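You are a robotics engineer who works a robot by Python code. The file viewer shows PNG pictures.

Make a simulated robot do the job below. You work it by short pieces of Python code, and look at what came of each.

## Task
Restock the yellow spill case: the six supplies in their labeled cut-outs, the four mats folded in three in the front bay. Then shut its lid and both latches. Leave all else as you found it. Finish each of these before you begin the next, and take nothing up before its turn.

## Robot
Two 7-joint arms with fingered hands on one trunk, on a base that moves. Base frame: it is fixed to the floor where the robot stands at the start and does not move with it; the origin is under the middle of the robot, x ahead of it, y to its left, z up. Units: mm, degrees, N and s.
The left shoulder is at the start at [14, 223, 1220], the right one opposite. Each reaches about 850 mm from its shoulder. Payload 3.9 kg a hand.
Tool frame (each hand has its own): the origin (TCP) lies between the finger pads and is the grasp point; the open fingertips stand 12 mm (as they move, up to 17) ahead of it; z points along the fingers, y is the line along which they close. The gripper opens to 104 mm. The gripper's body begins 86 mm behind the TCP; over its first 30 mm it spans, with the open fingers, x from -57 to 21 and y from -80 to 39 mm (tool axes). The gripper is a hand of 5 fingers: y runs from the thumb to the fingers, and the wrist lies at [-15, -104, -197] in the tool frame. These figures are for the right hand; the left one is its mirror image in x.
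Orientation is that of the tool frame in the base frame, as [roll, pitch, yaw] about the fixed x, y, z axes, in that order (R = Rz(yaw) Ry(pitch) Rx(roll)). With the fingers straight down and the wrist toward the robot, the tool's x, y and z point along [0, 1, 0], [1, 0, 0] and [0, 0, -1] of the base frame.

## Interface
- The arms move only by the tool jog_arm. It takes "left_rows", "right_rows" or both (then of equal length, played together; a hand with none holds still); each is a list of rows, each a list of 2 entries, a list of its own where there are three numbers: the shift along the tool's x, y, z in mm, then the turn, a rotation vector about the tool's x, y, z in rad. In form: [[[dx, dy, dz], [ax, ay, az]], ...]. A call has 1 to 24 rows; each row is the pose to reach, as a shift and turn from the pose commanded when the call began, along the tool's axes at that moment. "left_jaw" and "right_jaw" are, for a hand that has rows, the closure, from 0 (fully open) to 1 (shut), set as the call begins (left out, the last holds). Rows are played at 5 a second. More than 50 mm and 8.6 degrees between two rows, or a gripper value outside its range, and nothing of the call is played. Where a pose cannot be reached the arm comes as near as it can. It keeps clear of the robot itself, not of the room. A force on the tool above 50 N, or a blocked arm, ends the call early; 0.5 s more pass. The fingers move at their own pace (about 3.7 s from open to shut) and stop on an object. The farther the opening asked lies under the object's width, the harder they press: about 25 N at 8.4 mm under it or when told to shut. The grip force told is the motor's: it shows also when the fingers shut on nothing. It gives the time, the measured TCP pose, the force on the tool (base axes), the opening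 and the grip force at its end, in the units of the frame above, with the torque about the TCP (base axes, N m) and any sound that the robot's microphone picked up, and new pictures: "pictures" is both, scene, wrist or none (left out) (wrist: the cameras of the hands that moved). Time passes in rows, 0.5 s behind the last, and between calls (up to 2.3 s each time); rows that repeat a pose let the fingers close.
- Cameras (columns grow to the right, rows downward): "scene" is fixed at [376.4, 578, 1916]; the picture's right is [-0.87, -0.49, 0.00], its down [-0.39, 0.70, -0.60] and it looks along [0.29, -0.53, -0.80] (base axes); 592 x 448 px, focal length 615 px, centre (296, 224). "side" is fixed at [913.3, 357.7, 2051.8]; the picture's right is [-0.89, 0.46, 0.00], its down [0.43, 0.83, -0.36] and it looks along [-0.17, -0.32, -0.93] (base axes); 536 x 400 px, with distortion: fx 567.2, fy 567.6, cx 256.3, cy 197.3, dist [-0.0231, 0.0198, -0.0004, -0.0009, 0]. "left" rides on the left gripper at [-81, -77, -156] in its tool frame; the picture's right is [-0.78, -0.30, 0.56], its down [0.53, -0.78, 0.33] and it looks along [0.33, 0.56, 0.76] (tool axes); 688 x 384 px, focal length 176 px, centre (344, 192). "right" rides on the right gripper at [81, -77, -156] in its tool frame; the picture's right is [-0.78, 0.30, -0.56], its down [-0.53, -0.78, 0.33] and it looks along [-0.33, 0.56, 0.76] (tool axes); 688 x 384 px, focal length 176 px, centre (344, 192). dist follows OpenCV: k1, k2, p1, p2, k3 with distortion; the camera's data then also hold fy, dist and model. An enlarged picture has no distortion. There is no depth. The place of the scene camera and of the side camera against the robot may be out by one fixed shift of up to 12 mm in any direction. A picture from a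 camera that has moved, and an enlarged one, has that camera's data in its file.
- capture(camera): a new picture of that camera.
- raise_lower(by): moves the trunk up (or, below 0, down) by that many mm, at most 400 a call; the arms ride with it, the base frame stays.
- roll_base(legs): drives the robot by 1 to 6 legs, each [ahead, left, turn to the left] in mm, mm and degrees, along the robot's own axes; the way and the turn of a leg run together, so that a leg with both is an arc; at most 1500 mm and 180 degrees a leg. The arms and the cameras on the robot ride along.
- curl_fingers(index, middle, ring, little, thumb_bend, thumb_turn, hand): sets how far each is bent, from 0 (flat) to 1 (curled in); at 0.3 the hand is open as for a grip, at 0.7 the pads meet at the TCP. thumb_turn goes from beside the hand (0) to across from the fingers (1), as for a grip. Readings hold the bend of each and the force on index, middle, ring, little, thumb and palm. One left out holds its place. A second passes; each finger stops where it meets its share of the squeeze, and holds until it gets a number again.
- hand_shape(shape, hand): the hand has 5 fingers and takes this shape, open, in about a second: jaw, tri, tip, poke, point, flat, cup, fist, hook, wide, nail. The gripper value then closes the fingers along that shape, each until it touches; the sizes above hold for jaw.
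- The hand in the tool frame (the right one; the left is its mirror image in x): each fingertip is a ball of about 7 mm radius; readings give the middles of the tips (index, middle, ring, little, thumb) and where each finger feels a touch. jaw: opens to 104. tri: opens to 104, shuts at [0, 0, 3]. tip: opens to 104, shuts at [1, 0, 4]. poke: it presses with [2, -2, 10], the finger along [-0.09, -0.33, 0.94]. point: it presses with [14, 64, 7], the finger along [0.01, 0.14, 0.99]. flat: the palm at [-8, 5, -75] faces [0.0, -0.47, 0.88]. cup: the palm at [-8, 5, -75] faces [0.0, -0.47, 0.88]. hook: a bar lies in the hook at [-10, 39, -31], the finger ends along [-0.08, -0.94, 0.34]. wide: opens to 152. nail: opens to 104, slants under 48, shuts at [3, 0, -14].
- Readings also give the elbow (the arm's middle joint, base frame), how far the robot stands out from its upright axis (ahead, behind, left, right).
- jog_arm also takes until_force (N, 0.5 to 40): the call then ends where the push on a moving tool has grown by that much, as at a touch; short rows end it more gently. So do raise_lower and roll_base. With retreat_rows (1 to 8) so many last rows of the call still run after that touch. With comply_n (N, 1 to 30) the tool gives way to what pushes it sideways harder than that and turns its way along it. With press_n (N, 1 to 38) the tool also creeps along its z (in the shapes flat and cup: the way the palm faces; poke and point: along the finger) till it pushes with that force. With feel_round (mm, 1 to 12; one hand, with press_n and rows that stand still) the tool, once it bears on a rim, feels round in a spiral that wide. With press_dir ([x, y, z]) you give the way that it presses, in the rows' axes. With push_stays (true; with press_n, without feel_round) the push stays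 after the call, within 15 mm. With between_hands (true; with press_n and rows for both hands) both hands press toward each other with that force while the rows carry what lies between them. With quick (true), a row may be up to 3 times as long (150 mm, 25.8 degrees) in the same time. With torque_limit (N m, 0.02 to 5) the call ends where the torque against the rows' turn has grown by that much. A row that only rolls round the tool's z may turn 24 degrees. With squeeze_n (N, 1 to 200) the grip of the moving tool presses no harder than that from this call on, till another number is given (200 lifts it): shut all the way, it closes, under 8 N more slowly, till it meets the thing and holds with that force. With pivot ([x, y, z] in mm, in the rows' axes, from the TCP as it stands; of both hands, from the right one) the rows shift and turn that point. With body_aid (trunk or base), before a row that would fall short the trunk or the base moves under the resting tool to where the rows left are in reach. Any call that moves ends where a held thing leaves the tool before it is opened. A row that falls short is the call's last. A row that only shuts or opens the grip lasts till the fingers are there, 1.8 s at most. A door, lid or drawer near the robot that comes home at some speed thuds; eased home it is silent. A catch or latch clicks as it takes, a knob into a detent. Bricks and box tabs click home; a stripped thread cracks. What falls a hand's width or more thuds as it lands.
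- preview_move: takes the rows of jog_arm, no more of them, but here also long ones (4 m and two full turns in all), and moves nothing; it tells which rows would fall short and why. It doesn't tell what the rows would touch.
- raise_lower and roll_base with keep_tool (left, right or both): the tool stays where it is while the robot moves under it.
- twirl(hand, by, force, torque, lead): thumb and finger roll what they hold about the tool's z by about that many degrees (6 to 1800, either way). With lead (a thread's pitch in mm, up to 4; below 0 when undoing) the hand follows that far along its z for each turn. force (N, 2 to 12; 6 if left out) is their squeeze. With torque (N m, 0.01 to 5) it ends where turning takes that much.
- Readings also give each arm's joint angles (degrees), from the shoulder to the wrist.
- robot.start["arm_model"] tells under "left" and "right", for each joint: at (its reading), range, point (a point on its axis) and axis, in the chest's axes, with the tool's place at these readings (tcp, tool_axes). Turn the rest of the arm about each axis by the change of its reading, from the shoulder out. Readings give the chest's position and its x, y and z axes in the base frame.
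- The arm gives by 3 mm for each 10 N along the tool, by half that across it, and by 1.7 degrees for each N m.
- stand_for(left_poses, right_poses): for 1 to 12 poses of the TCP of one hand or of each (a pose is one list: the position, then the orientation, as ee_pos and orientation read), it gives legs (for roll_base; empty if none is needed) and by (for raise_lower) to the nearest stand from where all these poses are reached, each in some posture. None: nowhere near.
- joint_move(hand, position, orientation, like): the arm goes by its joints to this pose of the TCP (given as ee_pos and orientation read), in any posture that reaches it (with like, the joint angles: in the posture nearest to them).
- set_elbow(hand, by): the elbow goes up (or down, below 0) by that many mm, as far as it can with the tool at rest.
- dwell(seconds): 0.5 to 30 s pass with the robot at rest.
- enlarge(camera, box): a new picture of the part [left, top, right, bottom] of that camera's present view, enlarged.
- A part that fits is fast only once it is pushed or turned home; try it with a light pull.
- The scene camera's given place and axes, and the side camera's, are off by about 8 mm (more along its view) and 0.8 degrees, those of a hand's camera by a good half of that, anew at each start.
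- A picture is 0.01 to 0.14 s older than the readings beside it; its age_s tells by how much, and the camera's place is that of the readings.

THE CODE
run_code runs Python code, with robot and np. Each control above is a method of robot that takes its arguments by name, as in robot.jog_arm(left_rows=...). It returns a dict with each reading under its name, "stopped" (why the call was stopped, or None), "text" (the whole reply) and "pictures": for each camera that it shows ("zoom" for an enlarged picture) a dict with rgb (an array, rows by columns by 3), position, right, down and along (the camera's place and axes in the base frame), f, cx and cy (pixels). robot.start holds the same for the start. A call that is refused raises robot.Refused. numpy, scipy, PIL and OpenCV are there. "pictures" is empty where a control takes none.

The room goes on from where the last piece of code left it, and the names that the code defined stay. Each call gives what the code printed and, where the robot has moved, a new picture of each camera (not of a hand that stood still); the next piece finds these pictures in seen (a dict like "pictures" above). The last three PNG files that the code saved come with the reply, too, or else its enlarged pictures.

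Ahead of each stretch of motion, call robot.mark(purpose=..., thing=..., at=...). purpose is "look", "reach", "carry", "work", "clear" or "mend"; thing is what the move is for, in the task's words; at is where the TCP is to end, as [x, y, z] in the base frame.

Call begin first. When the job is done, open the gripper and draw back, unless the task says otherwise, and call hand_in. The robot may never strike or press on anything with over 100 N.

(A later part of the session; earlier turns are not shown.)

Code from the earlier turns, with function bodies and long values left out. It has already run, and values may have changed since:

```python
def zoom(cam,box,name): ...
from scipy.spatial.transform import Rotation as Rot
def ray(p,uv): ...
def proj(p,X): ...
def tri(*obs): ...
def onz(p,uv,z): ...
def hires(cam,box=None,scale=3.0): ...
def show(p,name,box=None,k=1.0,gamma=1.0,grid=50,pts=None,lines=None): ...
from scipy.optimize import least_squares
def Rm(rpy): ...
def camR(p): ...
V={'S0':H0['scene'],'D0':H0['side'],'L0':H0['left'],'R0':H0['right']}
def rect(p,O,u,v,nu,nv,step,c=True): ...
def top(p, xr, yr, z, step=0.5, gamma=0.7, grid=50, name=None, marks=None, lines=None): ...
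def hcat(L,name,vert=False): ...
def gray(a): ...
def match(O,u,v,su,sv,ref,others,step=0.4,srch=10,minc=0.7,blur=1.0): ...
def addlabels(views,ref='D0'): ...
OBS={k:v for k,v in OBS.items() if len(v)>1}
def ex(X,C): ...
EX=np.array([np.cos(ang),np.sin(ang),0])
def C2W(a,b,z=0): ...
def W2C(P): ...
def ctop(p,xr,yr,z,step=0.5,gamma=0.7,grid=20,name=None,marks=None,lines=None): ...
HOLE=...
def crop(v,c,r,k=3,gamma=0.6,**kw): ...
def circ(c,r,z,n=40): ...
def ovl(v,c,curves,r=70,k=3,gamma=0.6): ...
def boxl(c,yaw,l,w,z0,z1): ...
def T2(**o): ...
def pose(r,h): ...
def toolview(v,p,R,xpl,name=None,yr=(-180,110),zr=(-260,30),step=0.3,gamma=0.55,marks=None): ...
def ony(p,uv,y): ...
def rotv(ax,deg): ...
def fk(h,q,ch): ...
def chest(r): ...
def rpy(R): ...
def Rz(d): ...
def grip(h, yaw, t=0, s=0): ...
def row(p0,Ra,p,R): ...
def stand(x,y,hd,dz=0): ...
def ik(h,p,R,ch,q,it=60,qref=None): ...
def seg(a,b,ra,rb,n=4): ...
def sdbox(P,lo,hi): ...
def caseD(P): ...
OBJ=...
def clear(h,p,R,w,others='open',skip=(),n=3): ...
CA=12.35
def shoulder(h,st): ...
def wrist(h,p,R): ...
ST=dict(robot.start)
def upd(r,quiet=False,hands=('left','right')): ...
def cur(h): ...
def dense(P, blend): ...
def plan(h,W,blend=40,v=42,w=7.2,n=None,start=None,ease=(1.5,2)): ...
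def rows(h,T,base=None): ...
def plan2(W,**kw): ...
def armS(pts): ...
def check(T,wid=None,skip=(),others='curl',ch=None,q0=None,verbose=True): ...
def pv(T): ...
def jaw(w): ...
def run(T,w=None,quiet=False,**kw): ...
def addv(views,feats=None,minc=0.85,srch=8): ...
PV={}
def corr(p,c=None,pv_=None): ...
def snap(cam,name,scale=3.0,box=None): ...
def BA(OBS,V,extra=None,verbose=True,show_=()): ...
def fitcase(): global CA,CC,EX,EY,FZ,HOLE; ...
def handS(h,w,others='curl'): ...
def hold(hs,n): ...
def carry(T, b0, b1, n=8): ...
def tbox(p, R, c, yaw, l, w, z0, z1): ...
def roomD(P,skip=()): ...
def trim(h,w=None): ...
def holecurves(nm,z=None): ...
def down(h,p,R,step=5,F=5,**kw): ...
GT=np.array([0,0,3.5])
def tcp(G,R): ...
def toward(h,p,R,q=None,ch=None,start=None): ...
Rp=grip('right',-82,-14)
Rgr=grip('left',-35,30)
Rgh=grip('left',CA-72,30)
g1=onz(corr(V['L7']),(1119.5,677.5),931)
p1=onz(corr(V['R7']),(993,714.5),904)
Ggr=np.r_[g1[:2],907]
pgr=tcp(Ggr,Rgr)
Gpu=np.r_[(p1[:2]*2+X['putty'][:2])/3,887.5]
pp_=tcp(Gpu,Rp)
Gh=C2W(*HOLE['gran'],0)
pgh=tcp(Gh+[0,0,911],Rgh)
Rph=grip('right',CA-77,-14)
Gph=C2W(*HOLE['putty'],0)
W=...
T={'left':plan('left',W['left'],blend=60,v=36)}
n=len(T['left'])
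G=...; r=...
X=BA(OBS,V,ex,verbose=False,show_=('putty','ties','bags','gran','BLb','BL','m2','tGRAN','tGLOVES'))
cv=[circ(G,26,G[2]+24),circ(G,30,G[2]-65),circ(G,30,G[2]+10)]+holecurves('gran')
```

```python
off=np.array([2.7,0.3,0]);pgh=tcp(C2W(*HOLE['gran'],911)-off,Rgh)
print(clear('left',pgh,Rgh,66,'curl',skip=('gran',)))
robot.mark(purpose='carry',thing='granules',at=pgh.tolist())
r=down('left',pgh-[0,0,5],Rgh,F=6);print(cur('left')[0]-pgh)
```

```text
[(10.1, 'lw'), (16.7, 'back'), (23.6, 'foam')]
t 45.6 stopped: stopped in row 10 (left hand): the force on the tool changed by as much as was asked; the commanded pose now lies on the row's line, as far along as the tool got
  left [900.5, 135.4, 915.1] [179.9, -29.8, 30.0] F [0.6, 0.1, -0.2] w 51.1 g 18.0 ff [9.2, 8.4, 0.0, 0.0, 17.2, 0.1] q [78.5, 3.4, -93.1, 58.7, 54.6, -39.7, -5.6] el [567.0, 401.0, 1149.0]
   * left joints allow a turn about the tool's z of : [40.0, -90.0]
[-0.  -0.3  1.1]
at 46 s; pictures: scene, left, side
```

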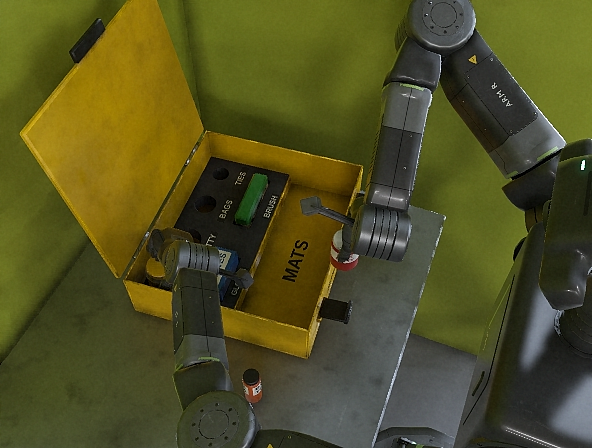

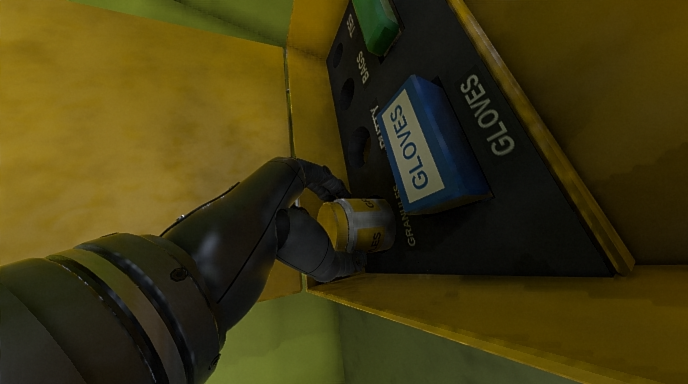

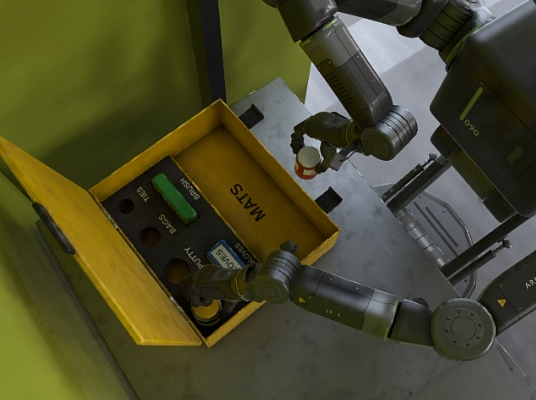

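```python
OBJ['gran']=('c',C2W(*HOLE['gran'])[:2],30,932)
robot.mark(purpose='clear',thing='granules',at=[580,660,1100])
r=run(hold(['left'],2),{'left':65},quiet=True)
pl,Rl=cur('left')
pph=tcp(C2W(*HOLE['putty'],891.5)-[0.8,0.3,0],Rph)
W={'left':[(pl+[0,0,45],Rl),(pl+[-15,0,115],Rl),([720,430,1070],grip('left',-15,15)),([580,660,1100],grip('left',50,0))],
   'right':[(pph+[-40,-10,135],Rph),(pph+[0,0,95],Rph),(pph+[0,0,40],Rph)]}
TL=plan('left',W['left'],blend=[0,20,50,80,0],v=45,w=8);TR=plan('right',W['right'],blend=50,v=38)
print(len(TL),len(TR));n=max(len(TL),len(TR)+9)
T={'left':plan('left',W['left'],blend=[0,20,50,80,0],n=n),'right':[cur('right')]*(n-len(TR))+TR}
QQ=check(T,{'left':65,'right':50},skip=('putty','gran'));r=pv(T)
```

```text
20 12
left n 21 ikerr 0.1 q [ 95.  91. -78. 121.  63. -92.  70.] elbow [ 226.  693. 1225.] [((10, 0), 'lw'), ((17, 0), 'back'), ((27, 0), 'lid'), ((43, 0), 'foam'), ((63, 0), 'gloves')]
right n 21 ikerr 0.1 q [  97.   11. -125.   60. -107.   74.  -48.] elbow [ 623.  -91. 1243.] [((19, 19), 'back'), ((26, 19), 'lid'), ((46, 20), 'foam'), ((62, 20), 'gloves'), ((70, 9), 'front')]
arm-arm 73
preview: ['every row is in reach']
at 47 s; pictures: scene, left, side
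```

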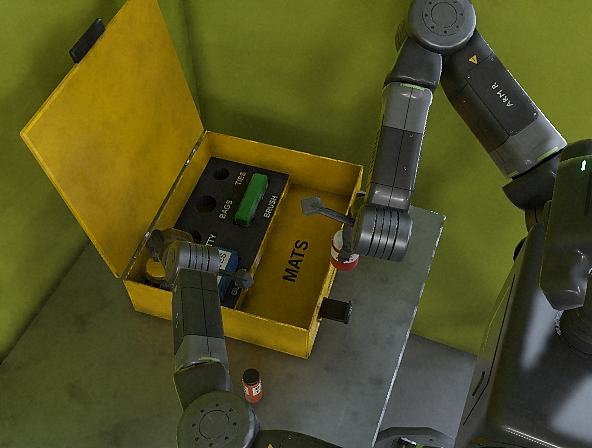

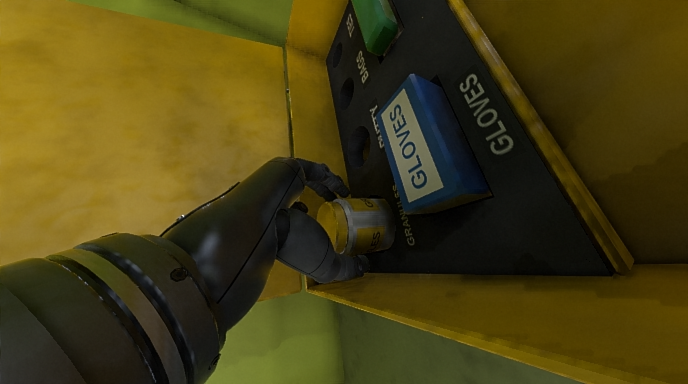

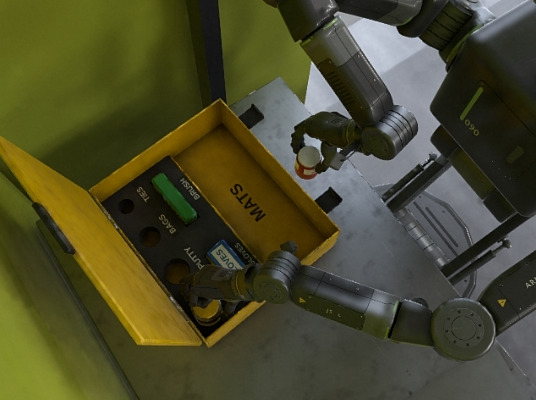

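```python
robot.mark(purpose='carry',thing='putty',at=pph.tolist())
r=run(T)
snap('left','L9');snap('right','R9');snap('side','D9',4.0,[110,210,250,320]);snap('scene','S9',4.0,[120,180,260,290])
addv(['R9'],srch=6,minc=0.9)
pr,Rr=cur('right');G=pr+Rr@GT+[0.8,0.3,0]
cv=[circ(G,23,G[2]+16),circ(G,25,G[2]-45.5),circ(G,25,G[2]+6)]+holecurves('putty')
hcat([ovl('R9',G-[0,0,30],cv,140,2.5),ovl('D9',G-[0,0,30],cv,100,3),ovl('S9',G-[0,0,30],cv,100,3)],'a')
show(V['L9'],'b',k=0.8,gamma=0.7);print(G-C2W(*HOLE['putty']))
```

```text
t 52.9 stopped: None
  left [580.5, 659.5, 1099.5] [179.8, 0.2, 139.7] F [-0.1, 0.4, -0.5] w 66.2 g 0.0 ff [0.0, 0.1, 0.0, 0.0, 0.0, 0.1] q [90.9, 91.2, -74.2, 121.5, 62.7, -91.7, 70.0] el [225.0, 694.0, 1224.0]
  right [925.8, 32.4, 935.7] [179.9, -14.0, 25.2] F [-0.7, 0.3, -1.0] w 39.2 g 18.3 ff [8.8, 9.3, 0.1, 0.0, 17.5, 0.0] q [96.0, 12.7, -121.6, 60.5, -110.0, 75.2, -48.5] el [622.0, -98.0, 1238.0]
   * left joints allow a turn about the tool's z of : [220.0, -30.0]
   * right joints allow a turn about the tool's z of : [30.0, -130.0]
tBAGS {'R9': [0.6, -0.2]}
[  0.3  -0.1 932.3]
at 53 s; pictures: scene, right, left, side, a.png, b.png
```

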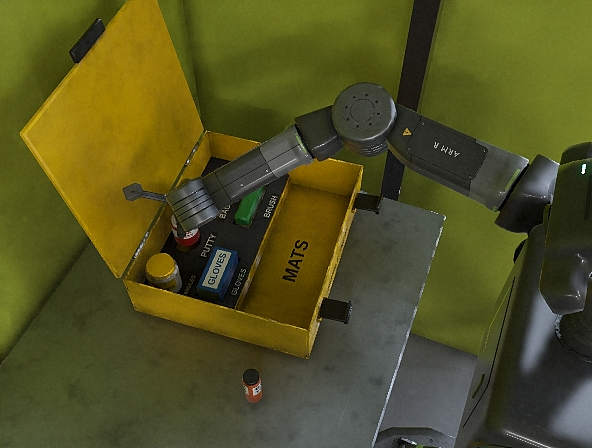

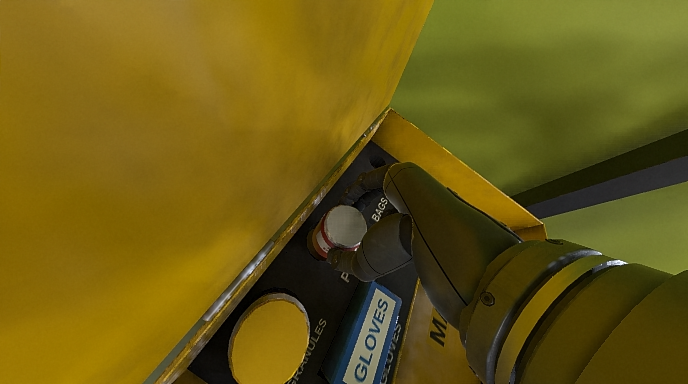

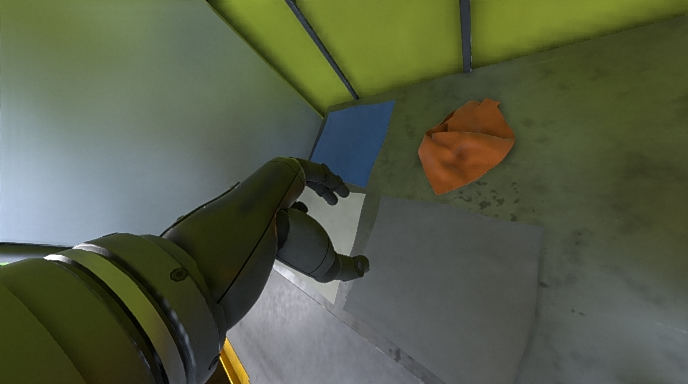

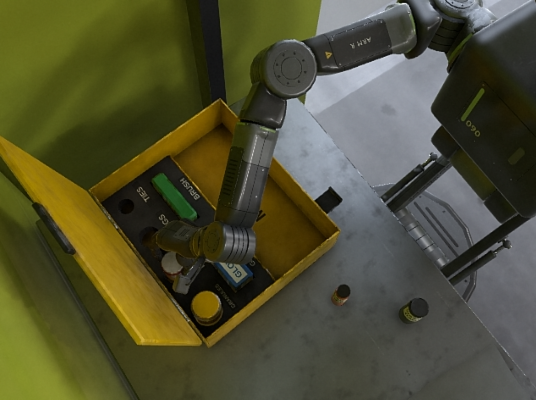

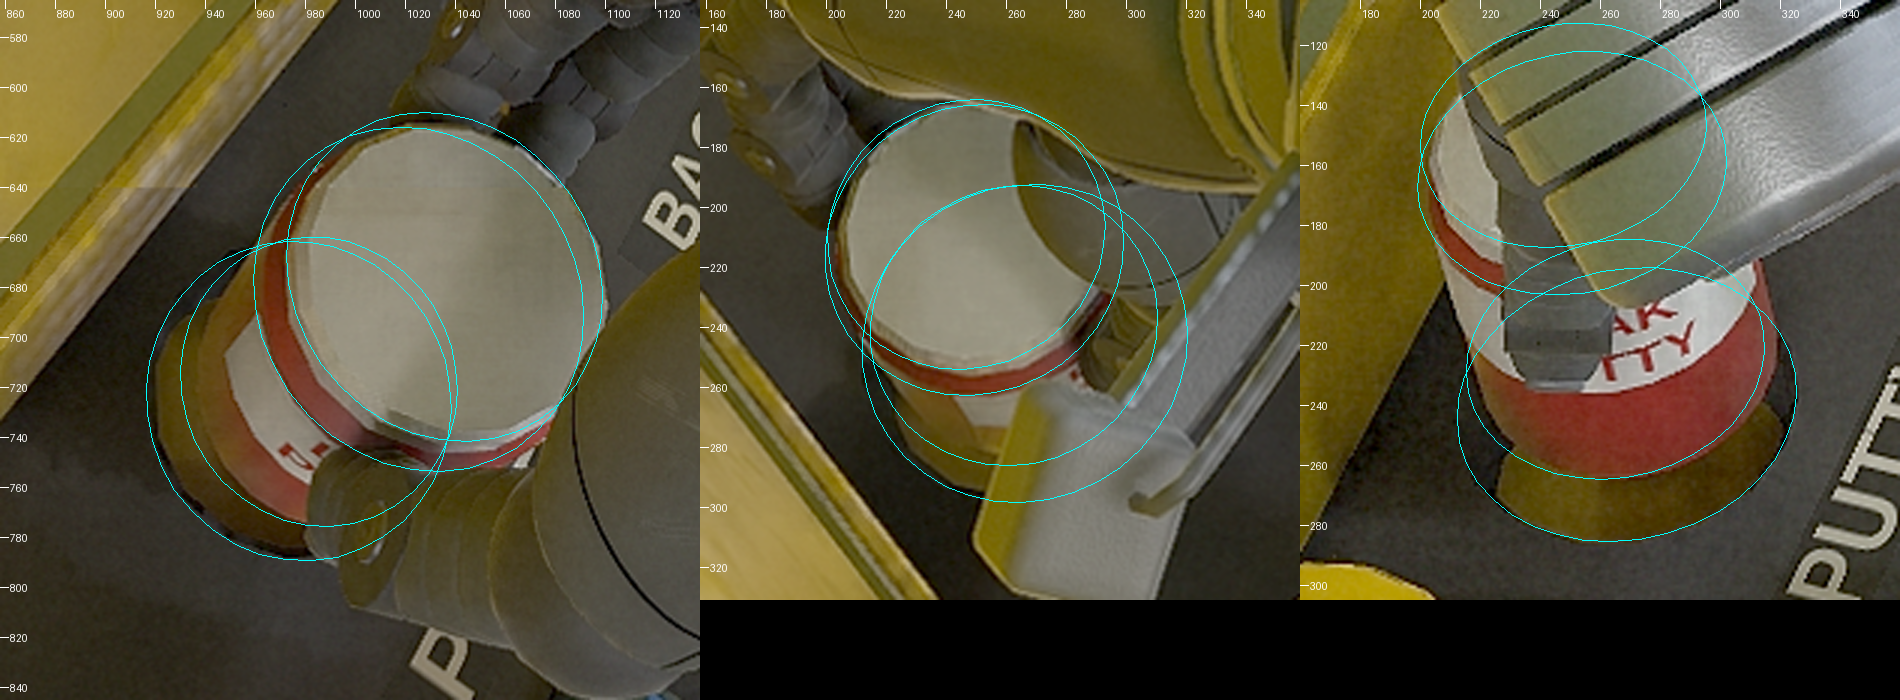

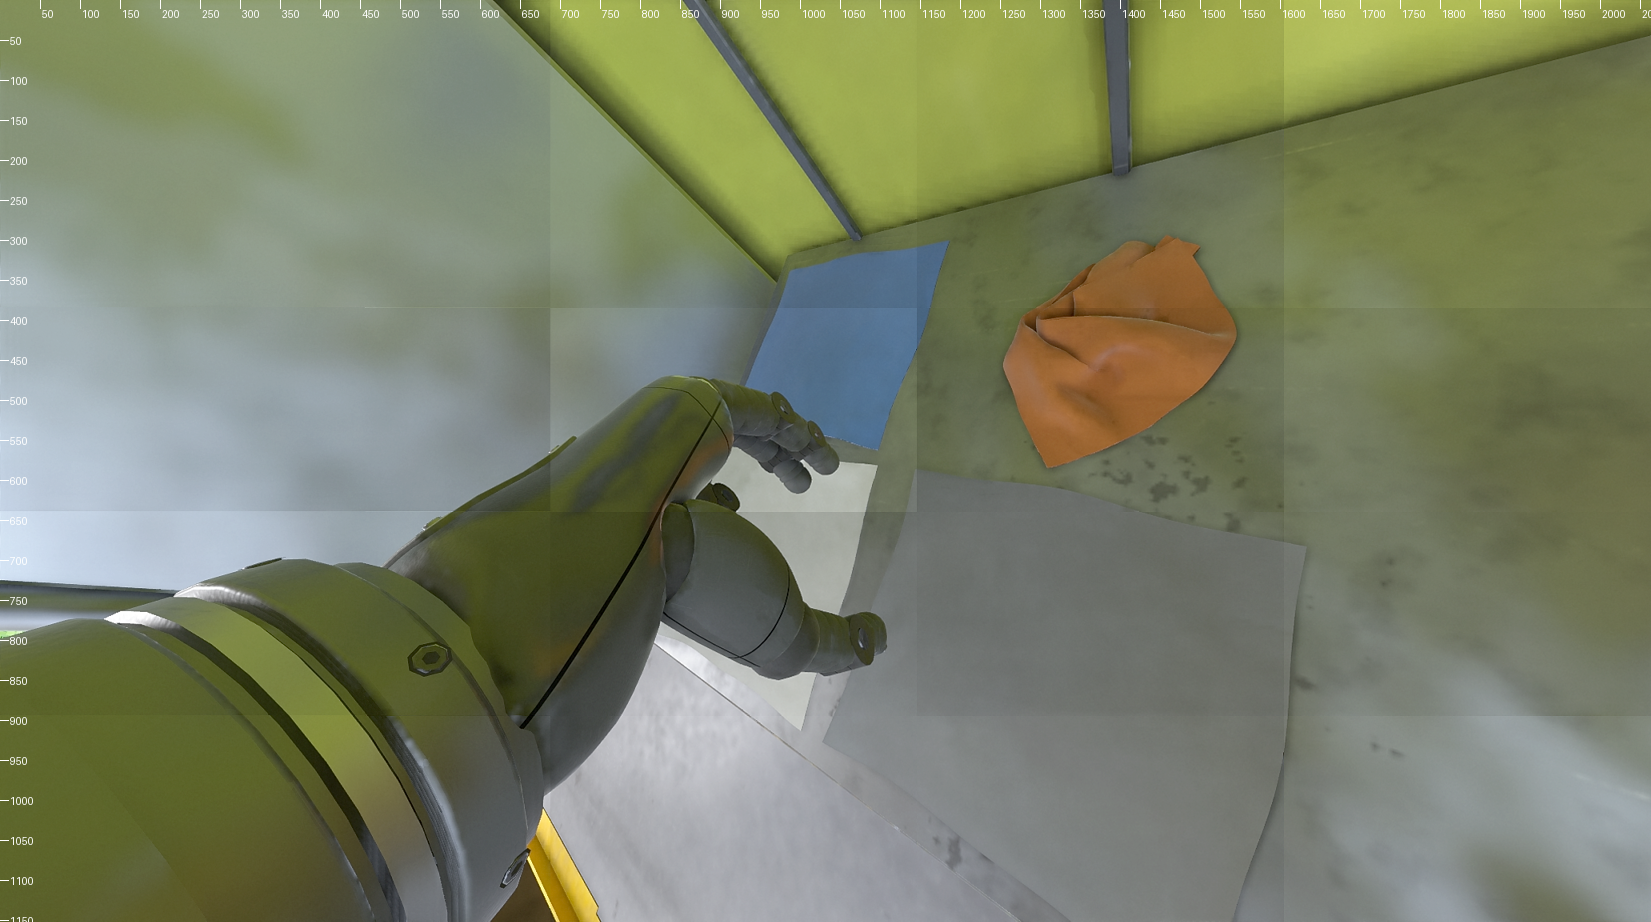

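```python
pph2=pph+1.0*EX
r=down('right',pph2-[0,0,5],Rph,F=6);print(cur('right')[0]-pph2)
top(V['L9'],(250,1150),(350,1350),843,0.8,grid=100,name='a')
```

```text
t 55.6 stopped: stopped in row 10 (right hand): the force on the tool changed by as much as was asked; the commanded pose now lies on the row's line, as far along as the tool got
  right [926.5, 32.1, 896.3] [-180.0, -14.0, 25.2] F [-1.1, 0.1, 1.1] w 40.0 g 17.9 ff [9.6, 9.4, 0.0, 0.1, 18.2, 0.1] q [89.6, 12.1, -118.4, 56.6, -115.2, 74.0, -48.3] el [623.0, -93.0, 1204.0]
   * right joints allow a turn about the tool's z of : [30.0, -140.0]
[-0.  -0.6  1.4]
at 56 s; pictures: scene, right, side, a.png
```

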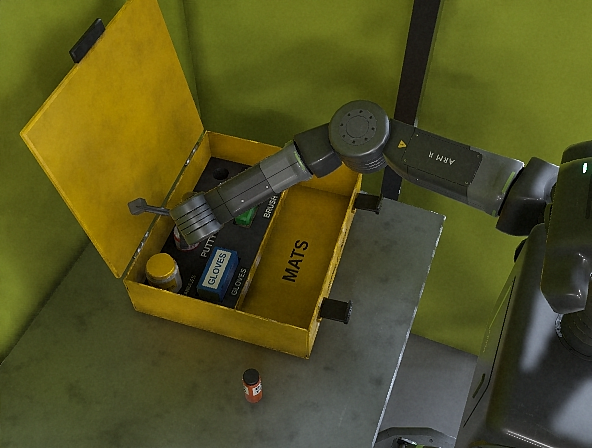

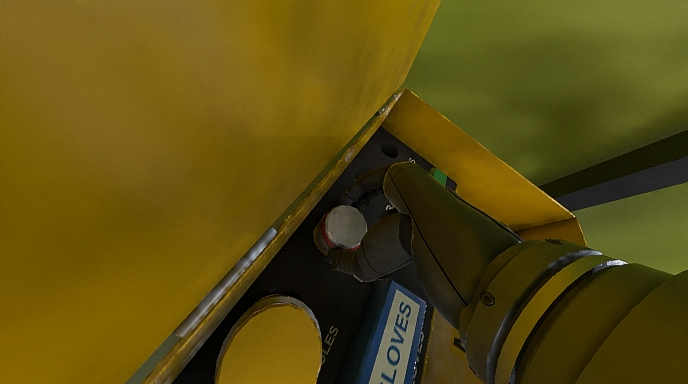

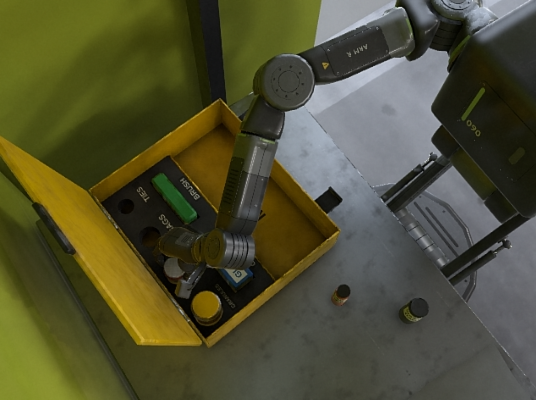

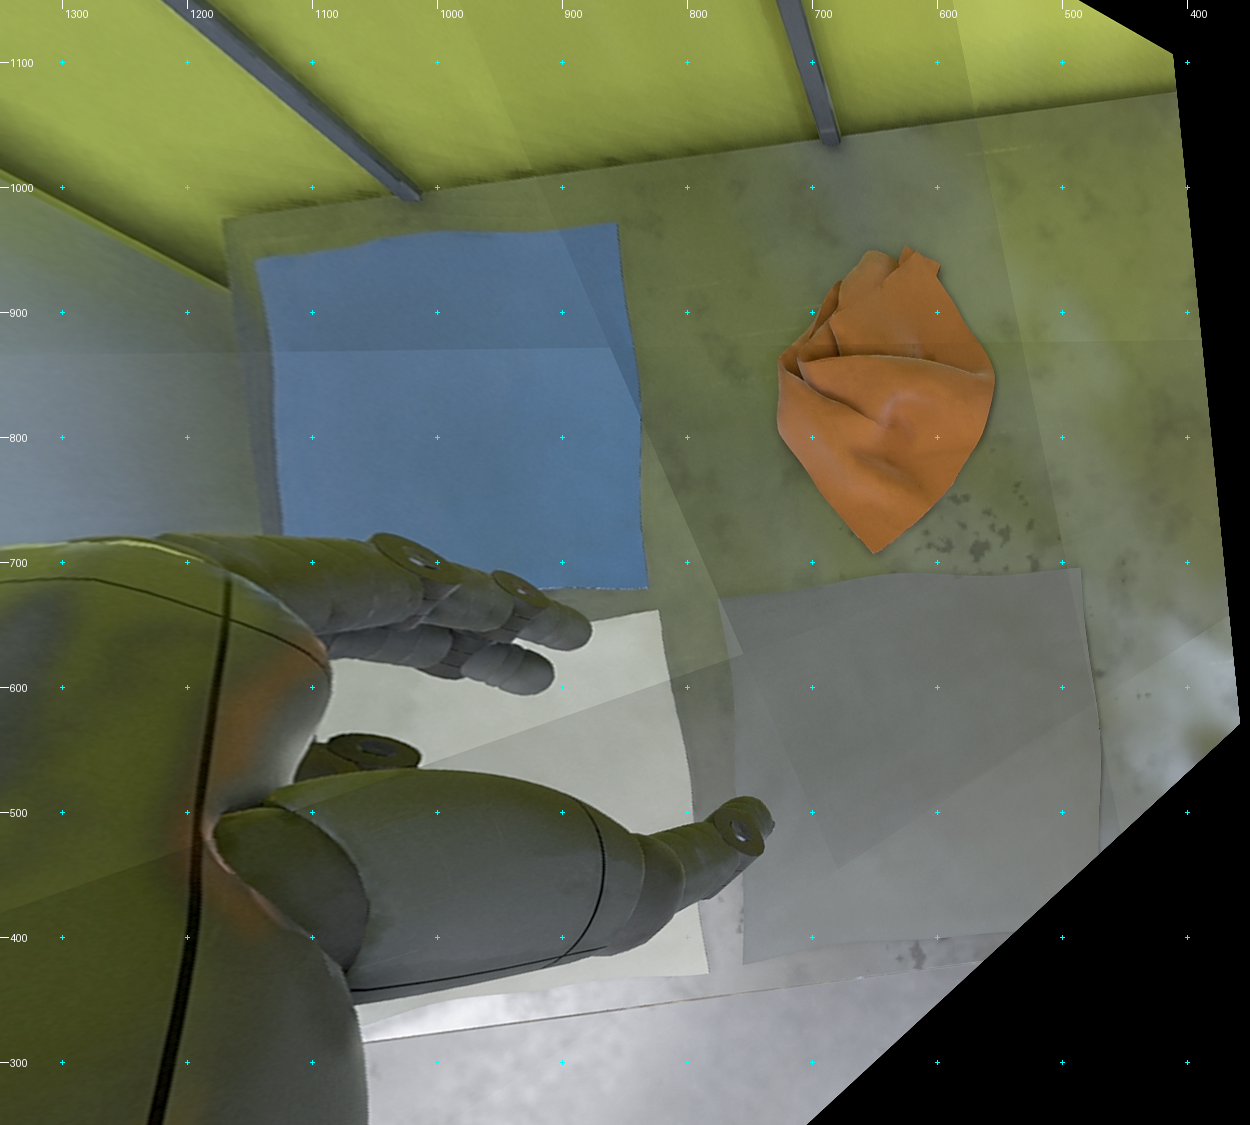

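```python
OBJ['putty']=('c',C2W(*HOLE['putty'])[:2],25,904);OBJ['ties']=('c',X['ties'][:2],15,920);OBJ['bags']=('c',X['bags'][:2],20,928)
for psi in(-115,-122,-128):
  for t in(-30,-36,-42):
    R=grip('right',CA+psi,t);p=tcp(C2W(*HOLE['ties'],910),R);q,e,pts=toward('right',p,R)
    q2,e2,_=toward('right',p+[0,0,110],R)
    print(psi,t,clear('right',p,R,38,'curl',n=3),q.round(),round(e,1),round(e2,1))
for yaw in(-40,-20,0,20):
    R=grip('right',yaw,-36);p=tcp(np.r_[X['ties'][:2],905],R);q,e,pts=toward('right',p,R)
    print(yaw,clear('right',p,R,52,'curl',n=3,skip=('ties',)),q.round(),round(e,1),pts[3].round(),pts[5].round())
```

```text
-115 -30 [(6.2, 'rw'), (22.6, 'foam'), (23.2, 'back')] [  86.   18. -119.   41. -116.   78.  -26.] 0.2 0.1
-115 -36 [(6.8, 'rw'), (20.1, 'brush'), (21.8, 'foam')] [  87.   21. -120.   48. -122.   77.  -17.] 0.1 0.1
-115 -42 [(7.5, 'rw'), (14.7, 'brush'), (21.1, 'foam')] [  87.   22. -122.   53. -127.   77.   -8.] 0.1 0.1
-122 -30 [(7.8, 'rw'), (13.8, 'lid'), (20.4, 'back')] [  84.   12. -118.   28. -114.   81.  -28.] 0.0 0.0
-122 -36 [(8.6, 'rw'), (20.4, 'back'), (20.8, 'brush')] [  84.   15. -119.   38. -118.   80.  -17.] 0.0 0.1
-122 -42 [(9.4, 'rw'), (15.6, 'brush'), (20.5, 'back')] [  85.   17. -121.   44. -123.   80.   -8.] 0.2 0.1
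-128 -30 [(6.1, 'lid'), (9.6, 'rw'), (18.1, 'back')] [  80.    5. -117.   12. -111.   82.  -32.] 4.8 0.0
-128 -36 [(10.5, 'rw'), (18.2, 'back'), (21.0, 'lid')] [  81.    9. -118.   23. -116.   82.  -20.] 0.0 0.0
-128 -42 [(11.5, 'rw'), (16.9, 'brush'), (18.2, 'back')] [  82.   12. -120.   32. -120.   82.  -10.] 0.0 0.1
-40 [(8.4, 'lw'), (12.7, 'front'), (49.8, 'table')] [  89.    0. -121.  115. -144.   96.    5.] 0.0 [ 619.  -25. 1203.] [ 482.  204. 1059.]
-20 [(-6.5, 'lw'), (10.8, 'front'), (49.8, 'table')] [  91.   11. -124.  121. -158.   81.  -10.] 0.0 [ 623.  -84. 1209.] [ 503.  150. 1059.]
0 [(-11.7, 'lw'), (15.5, 'front'), (49.8, 'table')] [  72.   30. -101.  120. -162.   65.  -52.] 16.8 [ 586. -190. 1122.] [ 551.  106. 1067.]
20 [(-6.5, 'lw'), (30.4, 'front'), (49.8, 'table')] [  87.   30. -118.  115. -162.   35.  -54.] 0.1 [ 599. -194. 1192.] [ 592.   78. 1059.]
at 56 s; pictures: none, as the robot has not moved
```

```python
Rth=grip('right',CA-123,-36)
for yaw in(-45,-52,-60):
    R=grip('right',yaw,-36);p=tcp(np.r_[X['ties'][:2],905],R);q,e,pts=toward('right',p,R)
    print(yaw,clear('right',p,R,50,'curl',n=3,skip=('ties',)),q.round(),round(e,1),pts[3].round(),pts[5].round())
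Rt=grip('right',-52,-36);ptie=tcp(np.r_[X['ties'][:2],905],Rt)
pr,Rr=cur('right')
W=[(pr+[0,0,50],Rr),(pr+[-15,0,115],Rr),(ptie+[30,-10,110],Rt),(ptie+[0,0,45],Rt)]
T={'right':plan('right',W,blend=[0,20,50,45,0])}
QQ=check(T,{'right':58},skip=('putty',));r=pv(T)
T2={'right':plan('right',W+[(ptie,Rt)],blend=[0,20,50,45,0,0])};r=pv(T2)
```

```text
-45 [(13.4, 'lw'), (15.0, 'front'), (49.8, 'table')] [  89.   -2. -120.  113. -140.   99.    8.] 0.0 [ 616.  -12. 1201.] [ 480.  218. 1059.]
-52 [(21.3, 'lw'), (21.4, 'front'), (49.8, 'table')] [  88.   -5. -119.  109. -135.  103.   12.] 0.0 [ 613.    4. 1196.] [ 479.  239. 1059.]
-60 [(30.3, 'lw'), (31.2, 'front'), (49.8, 'table')] [  87.   -8. -118.  105. -129.  106.   17.] 0.0 [ 608.   20. 1191.] [ 481.  262. 1059.]
right n 13 ikerr 0.1 q [  96.   -5. -117.  113. -127.  102.   13.] elbow [ 613.    5. 1243.] [((17, 0), 'back'), ((22, 12), 'ties'), ((26, 0), 'foam'), ((26, 1), 'lid'), ((31, 0), 'gran')]
arm-arm 180
preview: ['every row is in reach']
preview: ['every row is in reach']
at 56 s; pictures: scene, side
```

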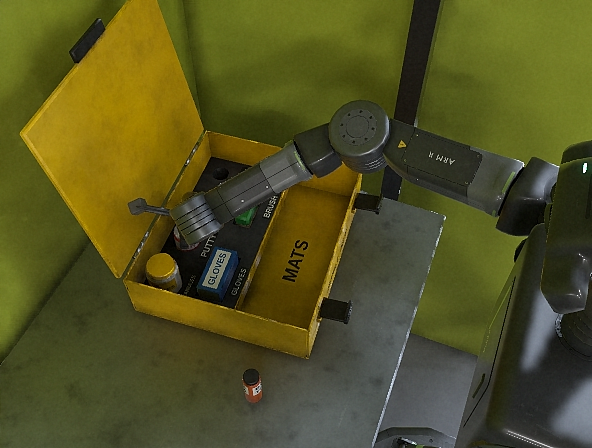

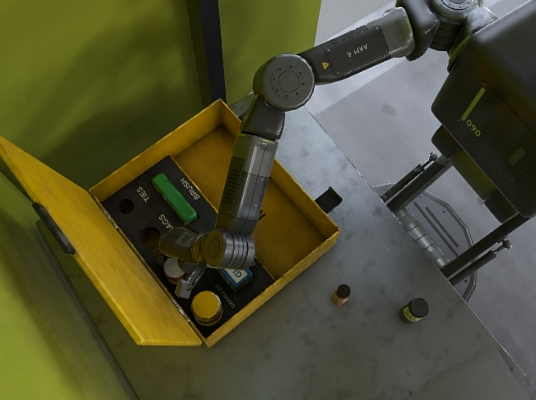

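```python
robot.mark(purpose='clear',thing='putty',at=(pr+[-15,0,115]).tolist())
r=run(hold(['right'],2),{'right':56},quiet=True)
robot.mark(purpose='reach',thing='bag ties',at=ptie.tolist())
T={'right':plan('right',W+[(ptie,Rt)],blend=[0,20,50,45,0,0],ease=(1.5,3.5))}
r=run(T)
snap('right','R10',3.0,[229,128,459,300])
ti=X['ties'];ovl('R10',ti-[0,0,30],[circ(ti,14,ti[2]),circ(ti,15,842),circ(ti,15,912)],150,3).save('a.png');print(cur('right')[0]-ptie)
```

```text
t 61.4 stopped: None
  right [644.9, 235.9, 908.4] [-179.7, -35.9, 37.9] F [-1.8, 1.5, 0.4] w 56.5 g 0.1 ff [0.0, 0.0, 0.0, 0.0, 0.0, 0.0] q [81.7, -1.4, -113.6, 109.3, -141.2, 107.8, 6.2] el [612.0, -16.1, 1162.0]
   * right joints allow a turn about the tool's z of : [250.0, -60.0]
[0.5 0.7 0.6]
at 61 s; pictures: scene, right, side, a.png
```

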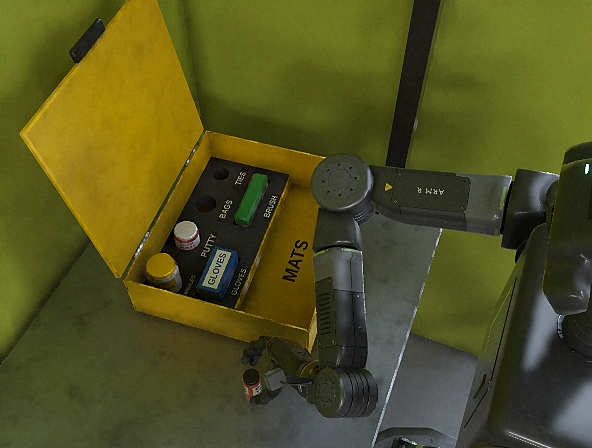

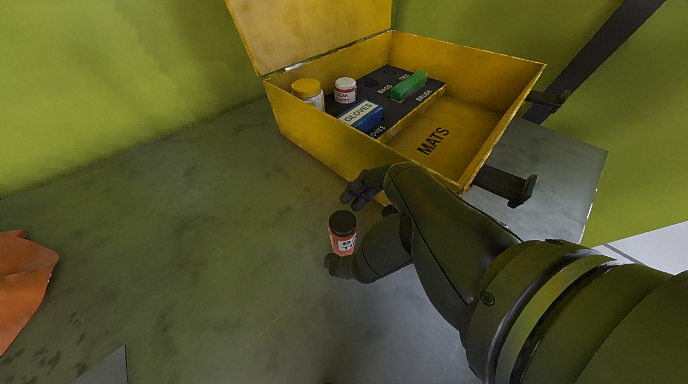

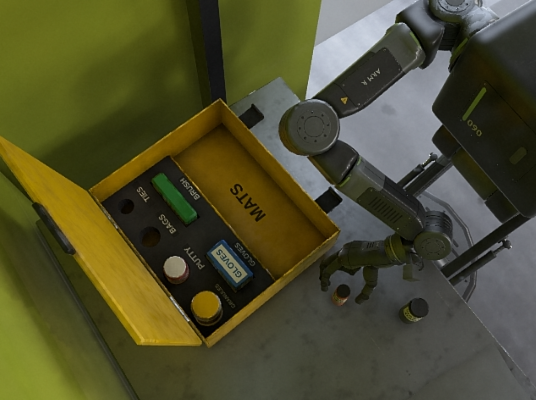

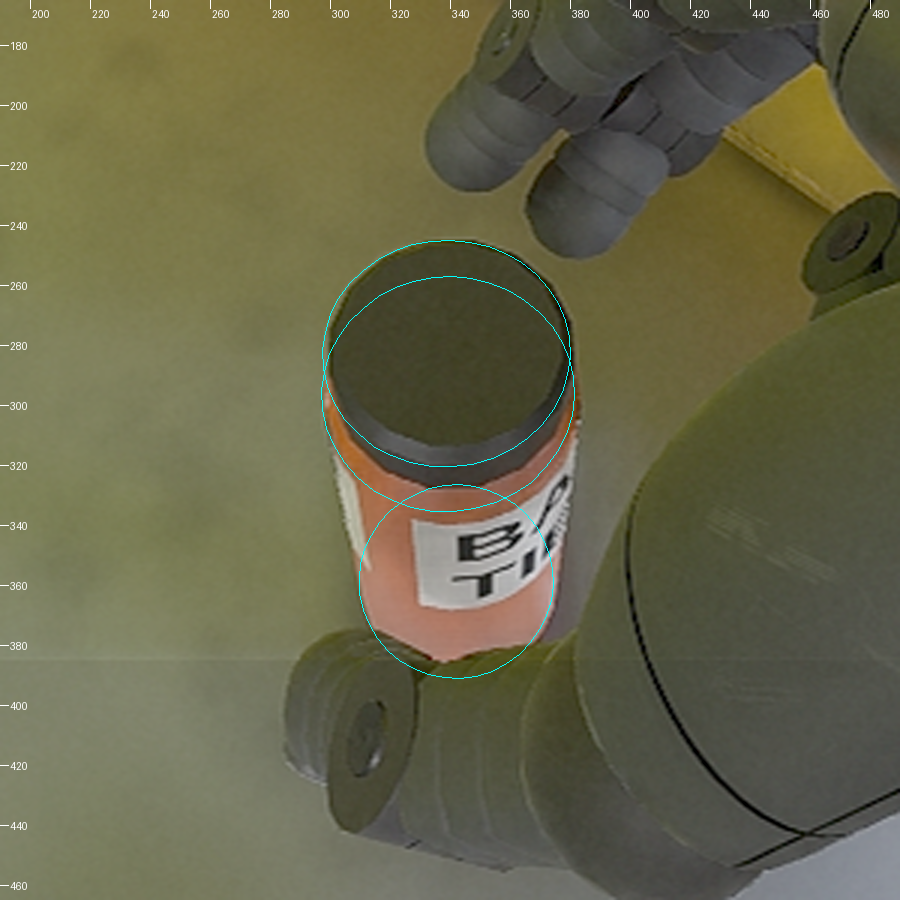

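```python
r=run({'right':[(ptie,Rt)]*5},{'right':12},squeeze_n=15)
print(r['right_fingertips'])
pr,Rr=cur('right');offT=Rr.T@(np.r_[X['ties'][:2],905]-pr);print(offT)
pth=C2W(*HOLE['ties'],909.5)-Rth@offT
W=[(ptie+[0,0,135],Rt),([830,-20,1045],grip('right',-85,-36)),(pth+[-10,5,115],Rth),(pth+[0,0,80],Rth),(pth+[0,0,38],Rth)]
T={'right':plan('right',W,blend=[0,55,80,30,20,0],v=38)}
QQ=check(T,{'right':30},skip=('ties',));r=pv(T)
if 'every row' in r['text'] and 15<ST['right_width']<32:
    robot.mark(purpose='carry',thing='bag ties',at=pth.tolist())
    r=run(T)
    snap('right','R11',3.0,[229,128,459,300]);snap('side','D11',4.0,[60,150,200,260]);snap('scene','S11',4.0,[150,110,290,220])
    pr,Rr=cur('right');G=pr+Rr@offT
    cv=[circ(G,14,G[2]+18),circ(G,15,G[2]-63),circ(G,15,G[2]+7)]+holecurves('ties')
    hcat([ovl('R11',G-[0,0,30],cv,120,2.7),ovl('D11',G-[0,0,30],cv,80,4),ovl('S11',G-[0,0,30],cv,80,4)],'a');print(G-C2W(*HOLE['ties']))
```

```text
t 62.9 stopped: None
  right [644.8, 235.4, 907.7] [-179.9, -35.9, 37.9] F [-1.9, 1.5, 0.4] w 22.3 g 15.1 ff [7.5, 7.0, 0.0, 0.0, 15.1, 0.1] q [81.7, -1.4, -113.7, 109.3, -141.2, 107.8, 6.3] el [612.0, -17.0, 1162.0]
   * right joints allow a turn about the tool's z of : [250.0, -60.0]
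[[9.4, 16.4, 3.9], [-9.1, 17.1, 4.1], [-24.4, -6.4, -59.4], [-36.2, -7.8, -65.5], [0.3, -20.8, 2.3]]
[-0.3 -0.   3.1]
right n 20 ikerr 0.2 q [  85.   18. -108.   41. -127.   87.  -20.] elbow [ 616. -124. 1185.] [((13, 19), 'rw'), ((22, 19), 'back'), ((25, 0), 'front'), ((25, 0), 'lw'), ((28, 18), 'lid')]
arm-arm 167
preview: ['every row is in reach']
t 68.0 stopped: None
  right [963.6, -151.5, 952.5] [180.0, -36.5, -21.1] F [-1.7, -0.4, -0.6] w 20.5 g 14.6 ff [7.7, 7.0, 0.1, 0.0, 14.5, 0.1] q [90.1, 17.7, -121.1, 43.8, -115.9, 84.0, -15.8] el [619.0, -126.0, 1207.0]
   * right joints allow a turn about the tool's z of : [30.0, -80.0]
[ -1.6  -1.2 949.8]
at 68 s; pictures: scene, right, side, a.png
```

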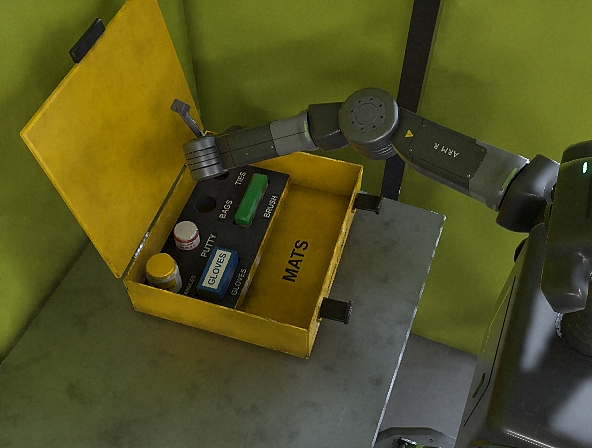

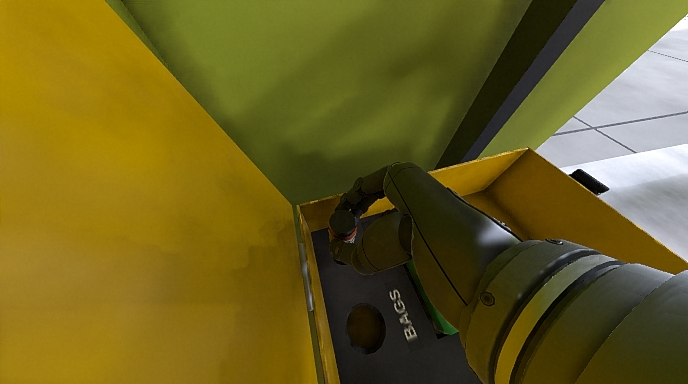

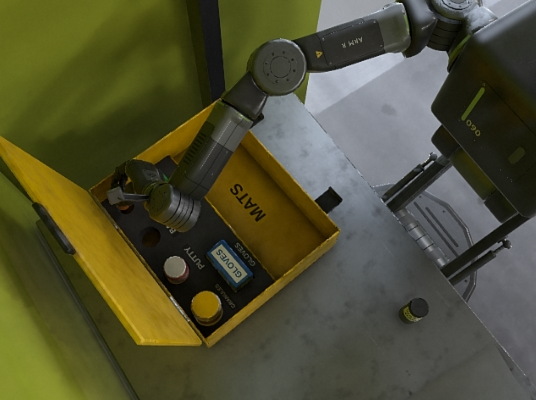

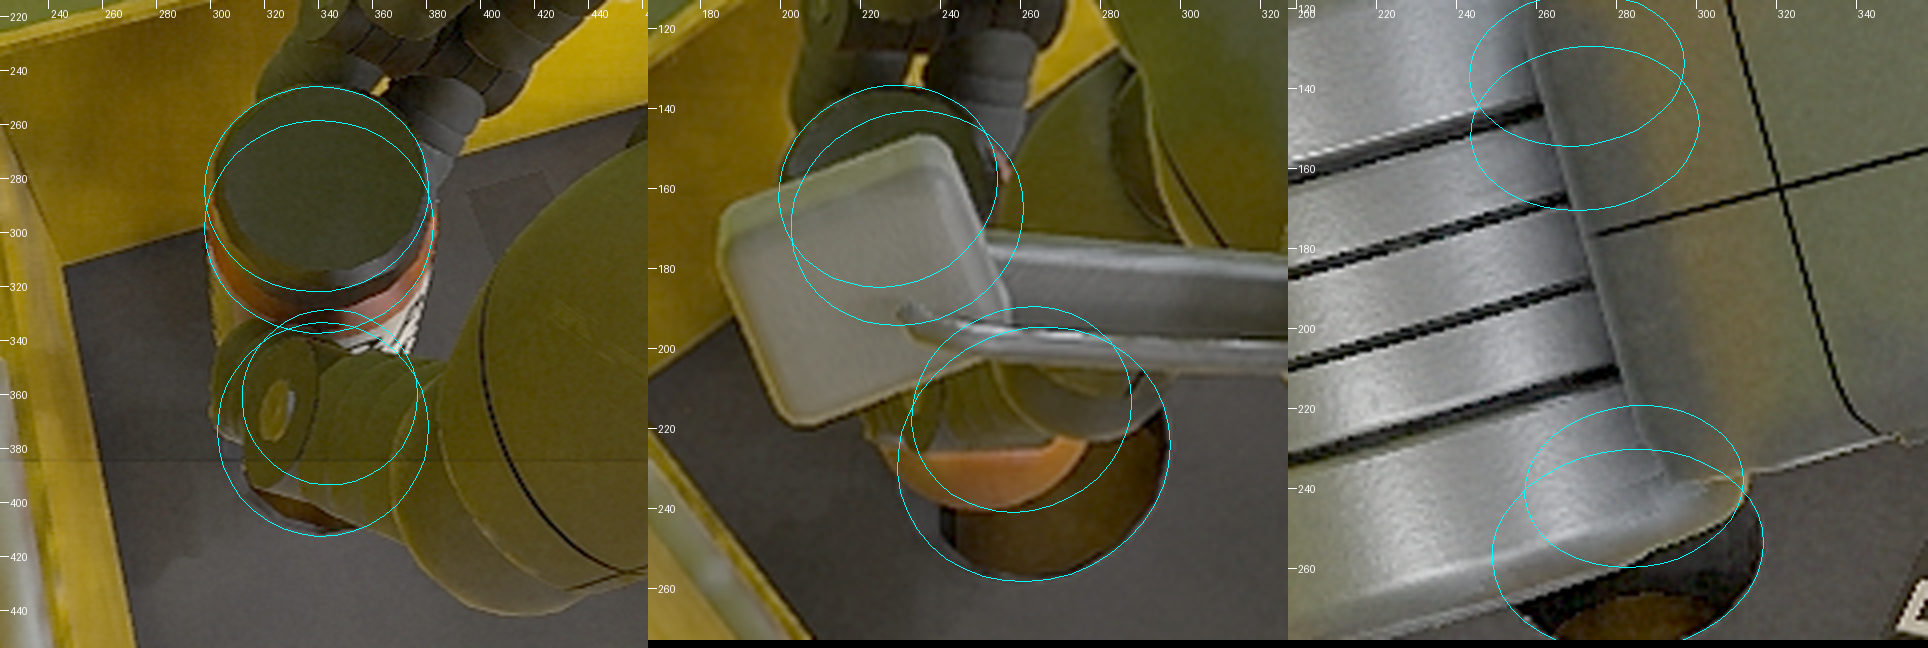

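```python
def fitcirc(v,uvs,z,r):
    Pn=np.array([onz(corr(V[v]),uv,z)[:2] for uv in uvs])
    o=least_squares(lambda c:np.linalg.norm(Pn-c,axis=1)-r,Pn.mean(0)-[0,8]);return o.x,o.fun
crop('D11',(255,215),50,9).save('a.png')
c,f=fitcirc('D11',[(226,227),(233,236),(249,241),(266,236),(276,224)],G[2]-63,14.7);print(c-G[:2],f)
```

```text
[ 4.6 -1.9] [ 0.   0.  -0.1  0.1 -0. ]
at 68 s; pictures: a.png
```

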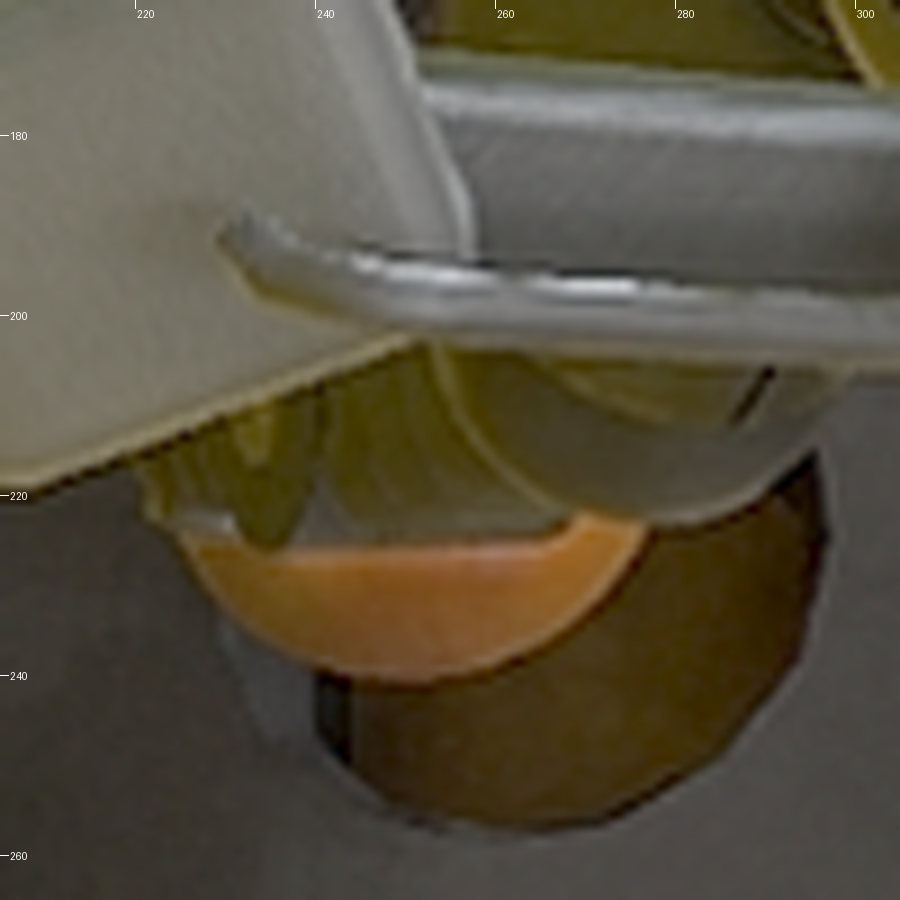

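```python
def straighten(h,bot,topp):
    p,R=cur(h);a=np.array(topp)-bot;a/=np.linalg.norm(a);v=np.cross(a,[0,0,1.]);dR=Rot.from_rotvec(v/np.linalg.norm(v)*np.arcsin(np.linalg.norm(v))).as_matrix()
    return dR@R,R.T@(np.array(bot)-p)
Rn,bt=straighten('right',G+[4.6,-1.9,-63],G+[-0.5,0.2,18]);Rn=Rz(2)@Rn
pth=C2W(*HOLE['ties'],846.5)-Rn@bt;print(rpy(Rn),pth,clear('right',pth,Rn,38,'curl',skip=('ties',)))
pr,Rr=cur('right')
T={'right':plan('right',[(pth+[0,0,36],Rn)],n=2)+[(pth+[0,0,z],Rn) for z in np.linspace(31,-5,8)]}
r=run(T,until_force=5);print(cur('right')[0]-pth)
```

```text
[-179.9  -32.6  -19.2] [ 964.7 -150.2  912.5] [(8.1, 'rw'), (20.9, 'back'), (21.7, 'foam')]
t 70.8 stopped: stopped in row 10 (right hand): the force on the tool changed by as much as was asked; the commanded pose now lies on the row's line, as far along as the tool got
  right [964.8, -150.3, 912.3] [-179.8, -32.5, -19.1] F [-2.0, 0.0, 1.2] w 20.5 g 15.6 ff [7.9, 7.0, 0.0, 0.0, 14.7, 0.0] q [85.2, 15.1, -120.2, 35.8, -114.5, 79.9, -21.9] el [619.0, -111.0, 1180.0]
   * right joints allow a turn about the tool's z of : [10.0, -80.0]
[ 0.1 -0.1 -0.2]
at 71 s; pictures: scene, right, side
```

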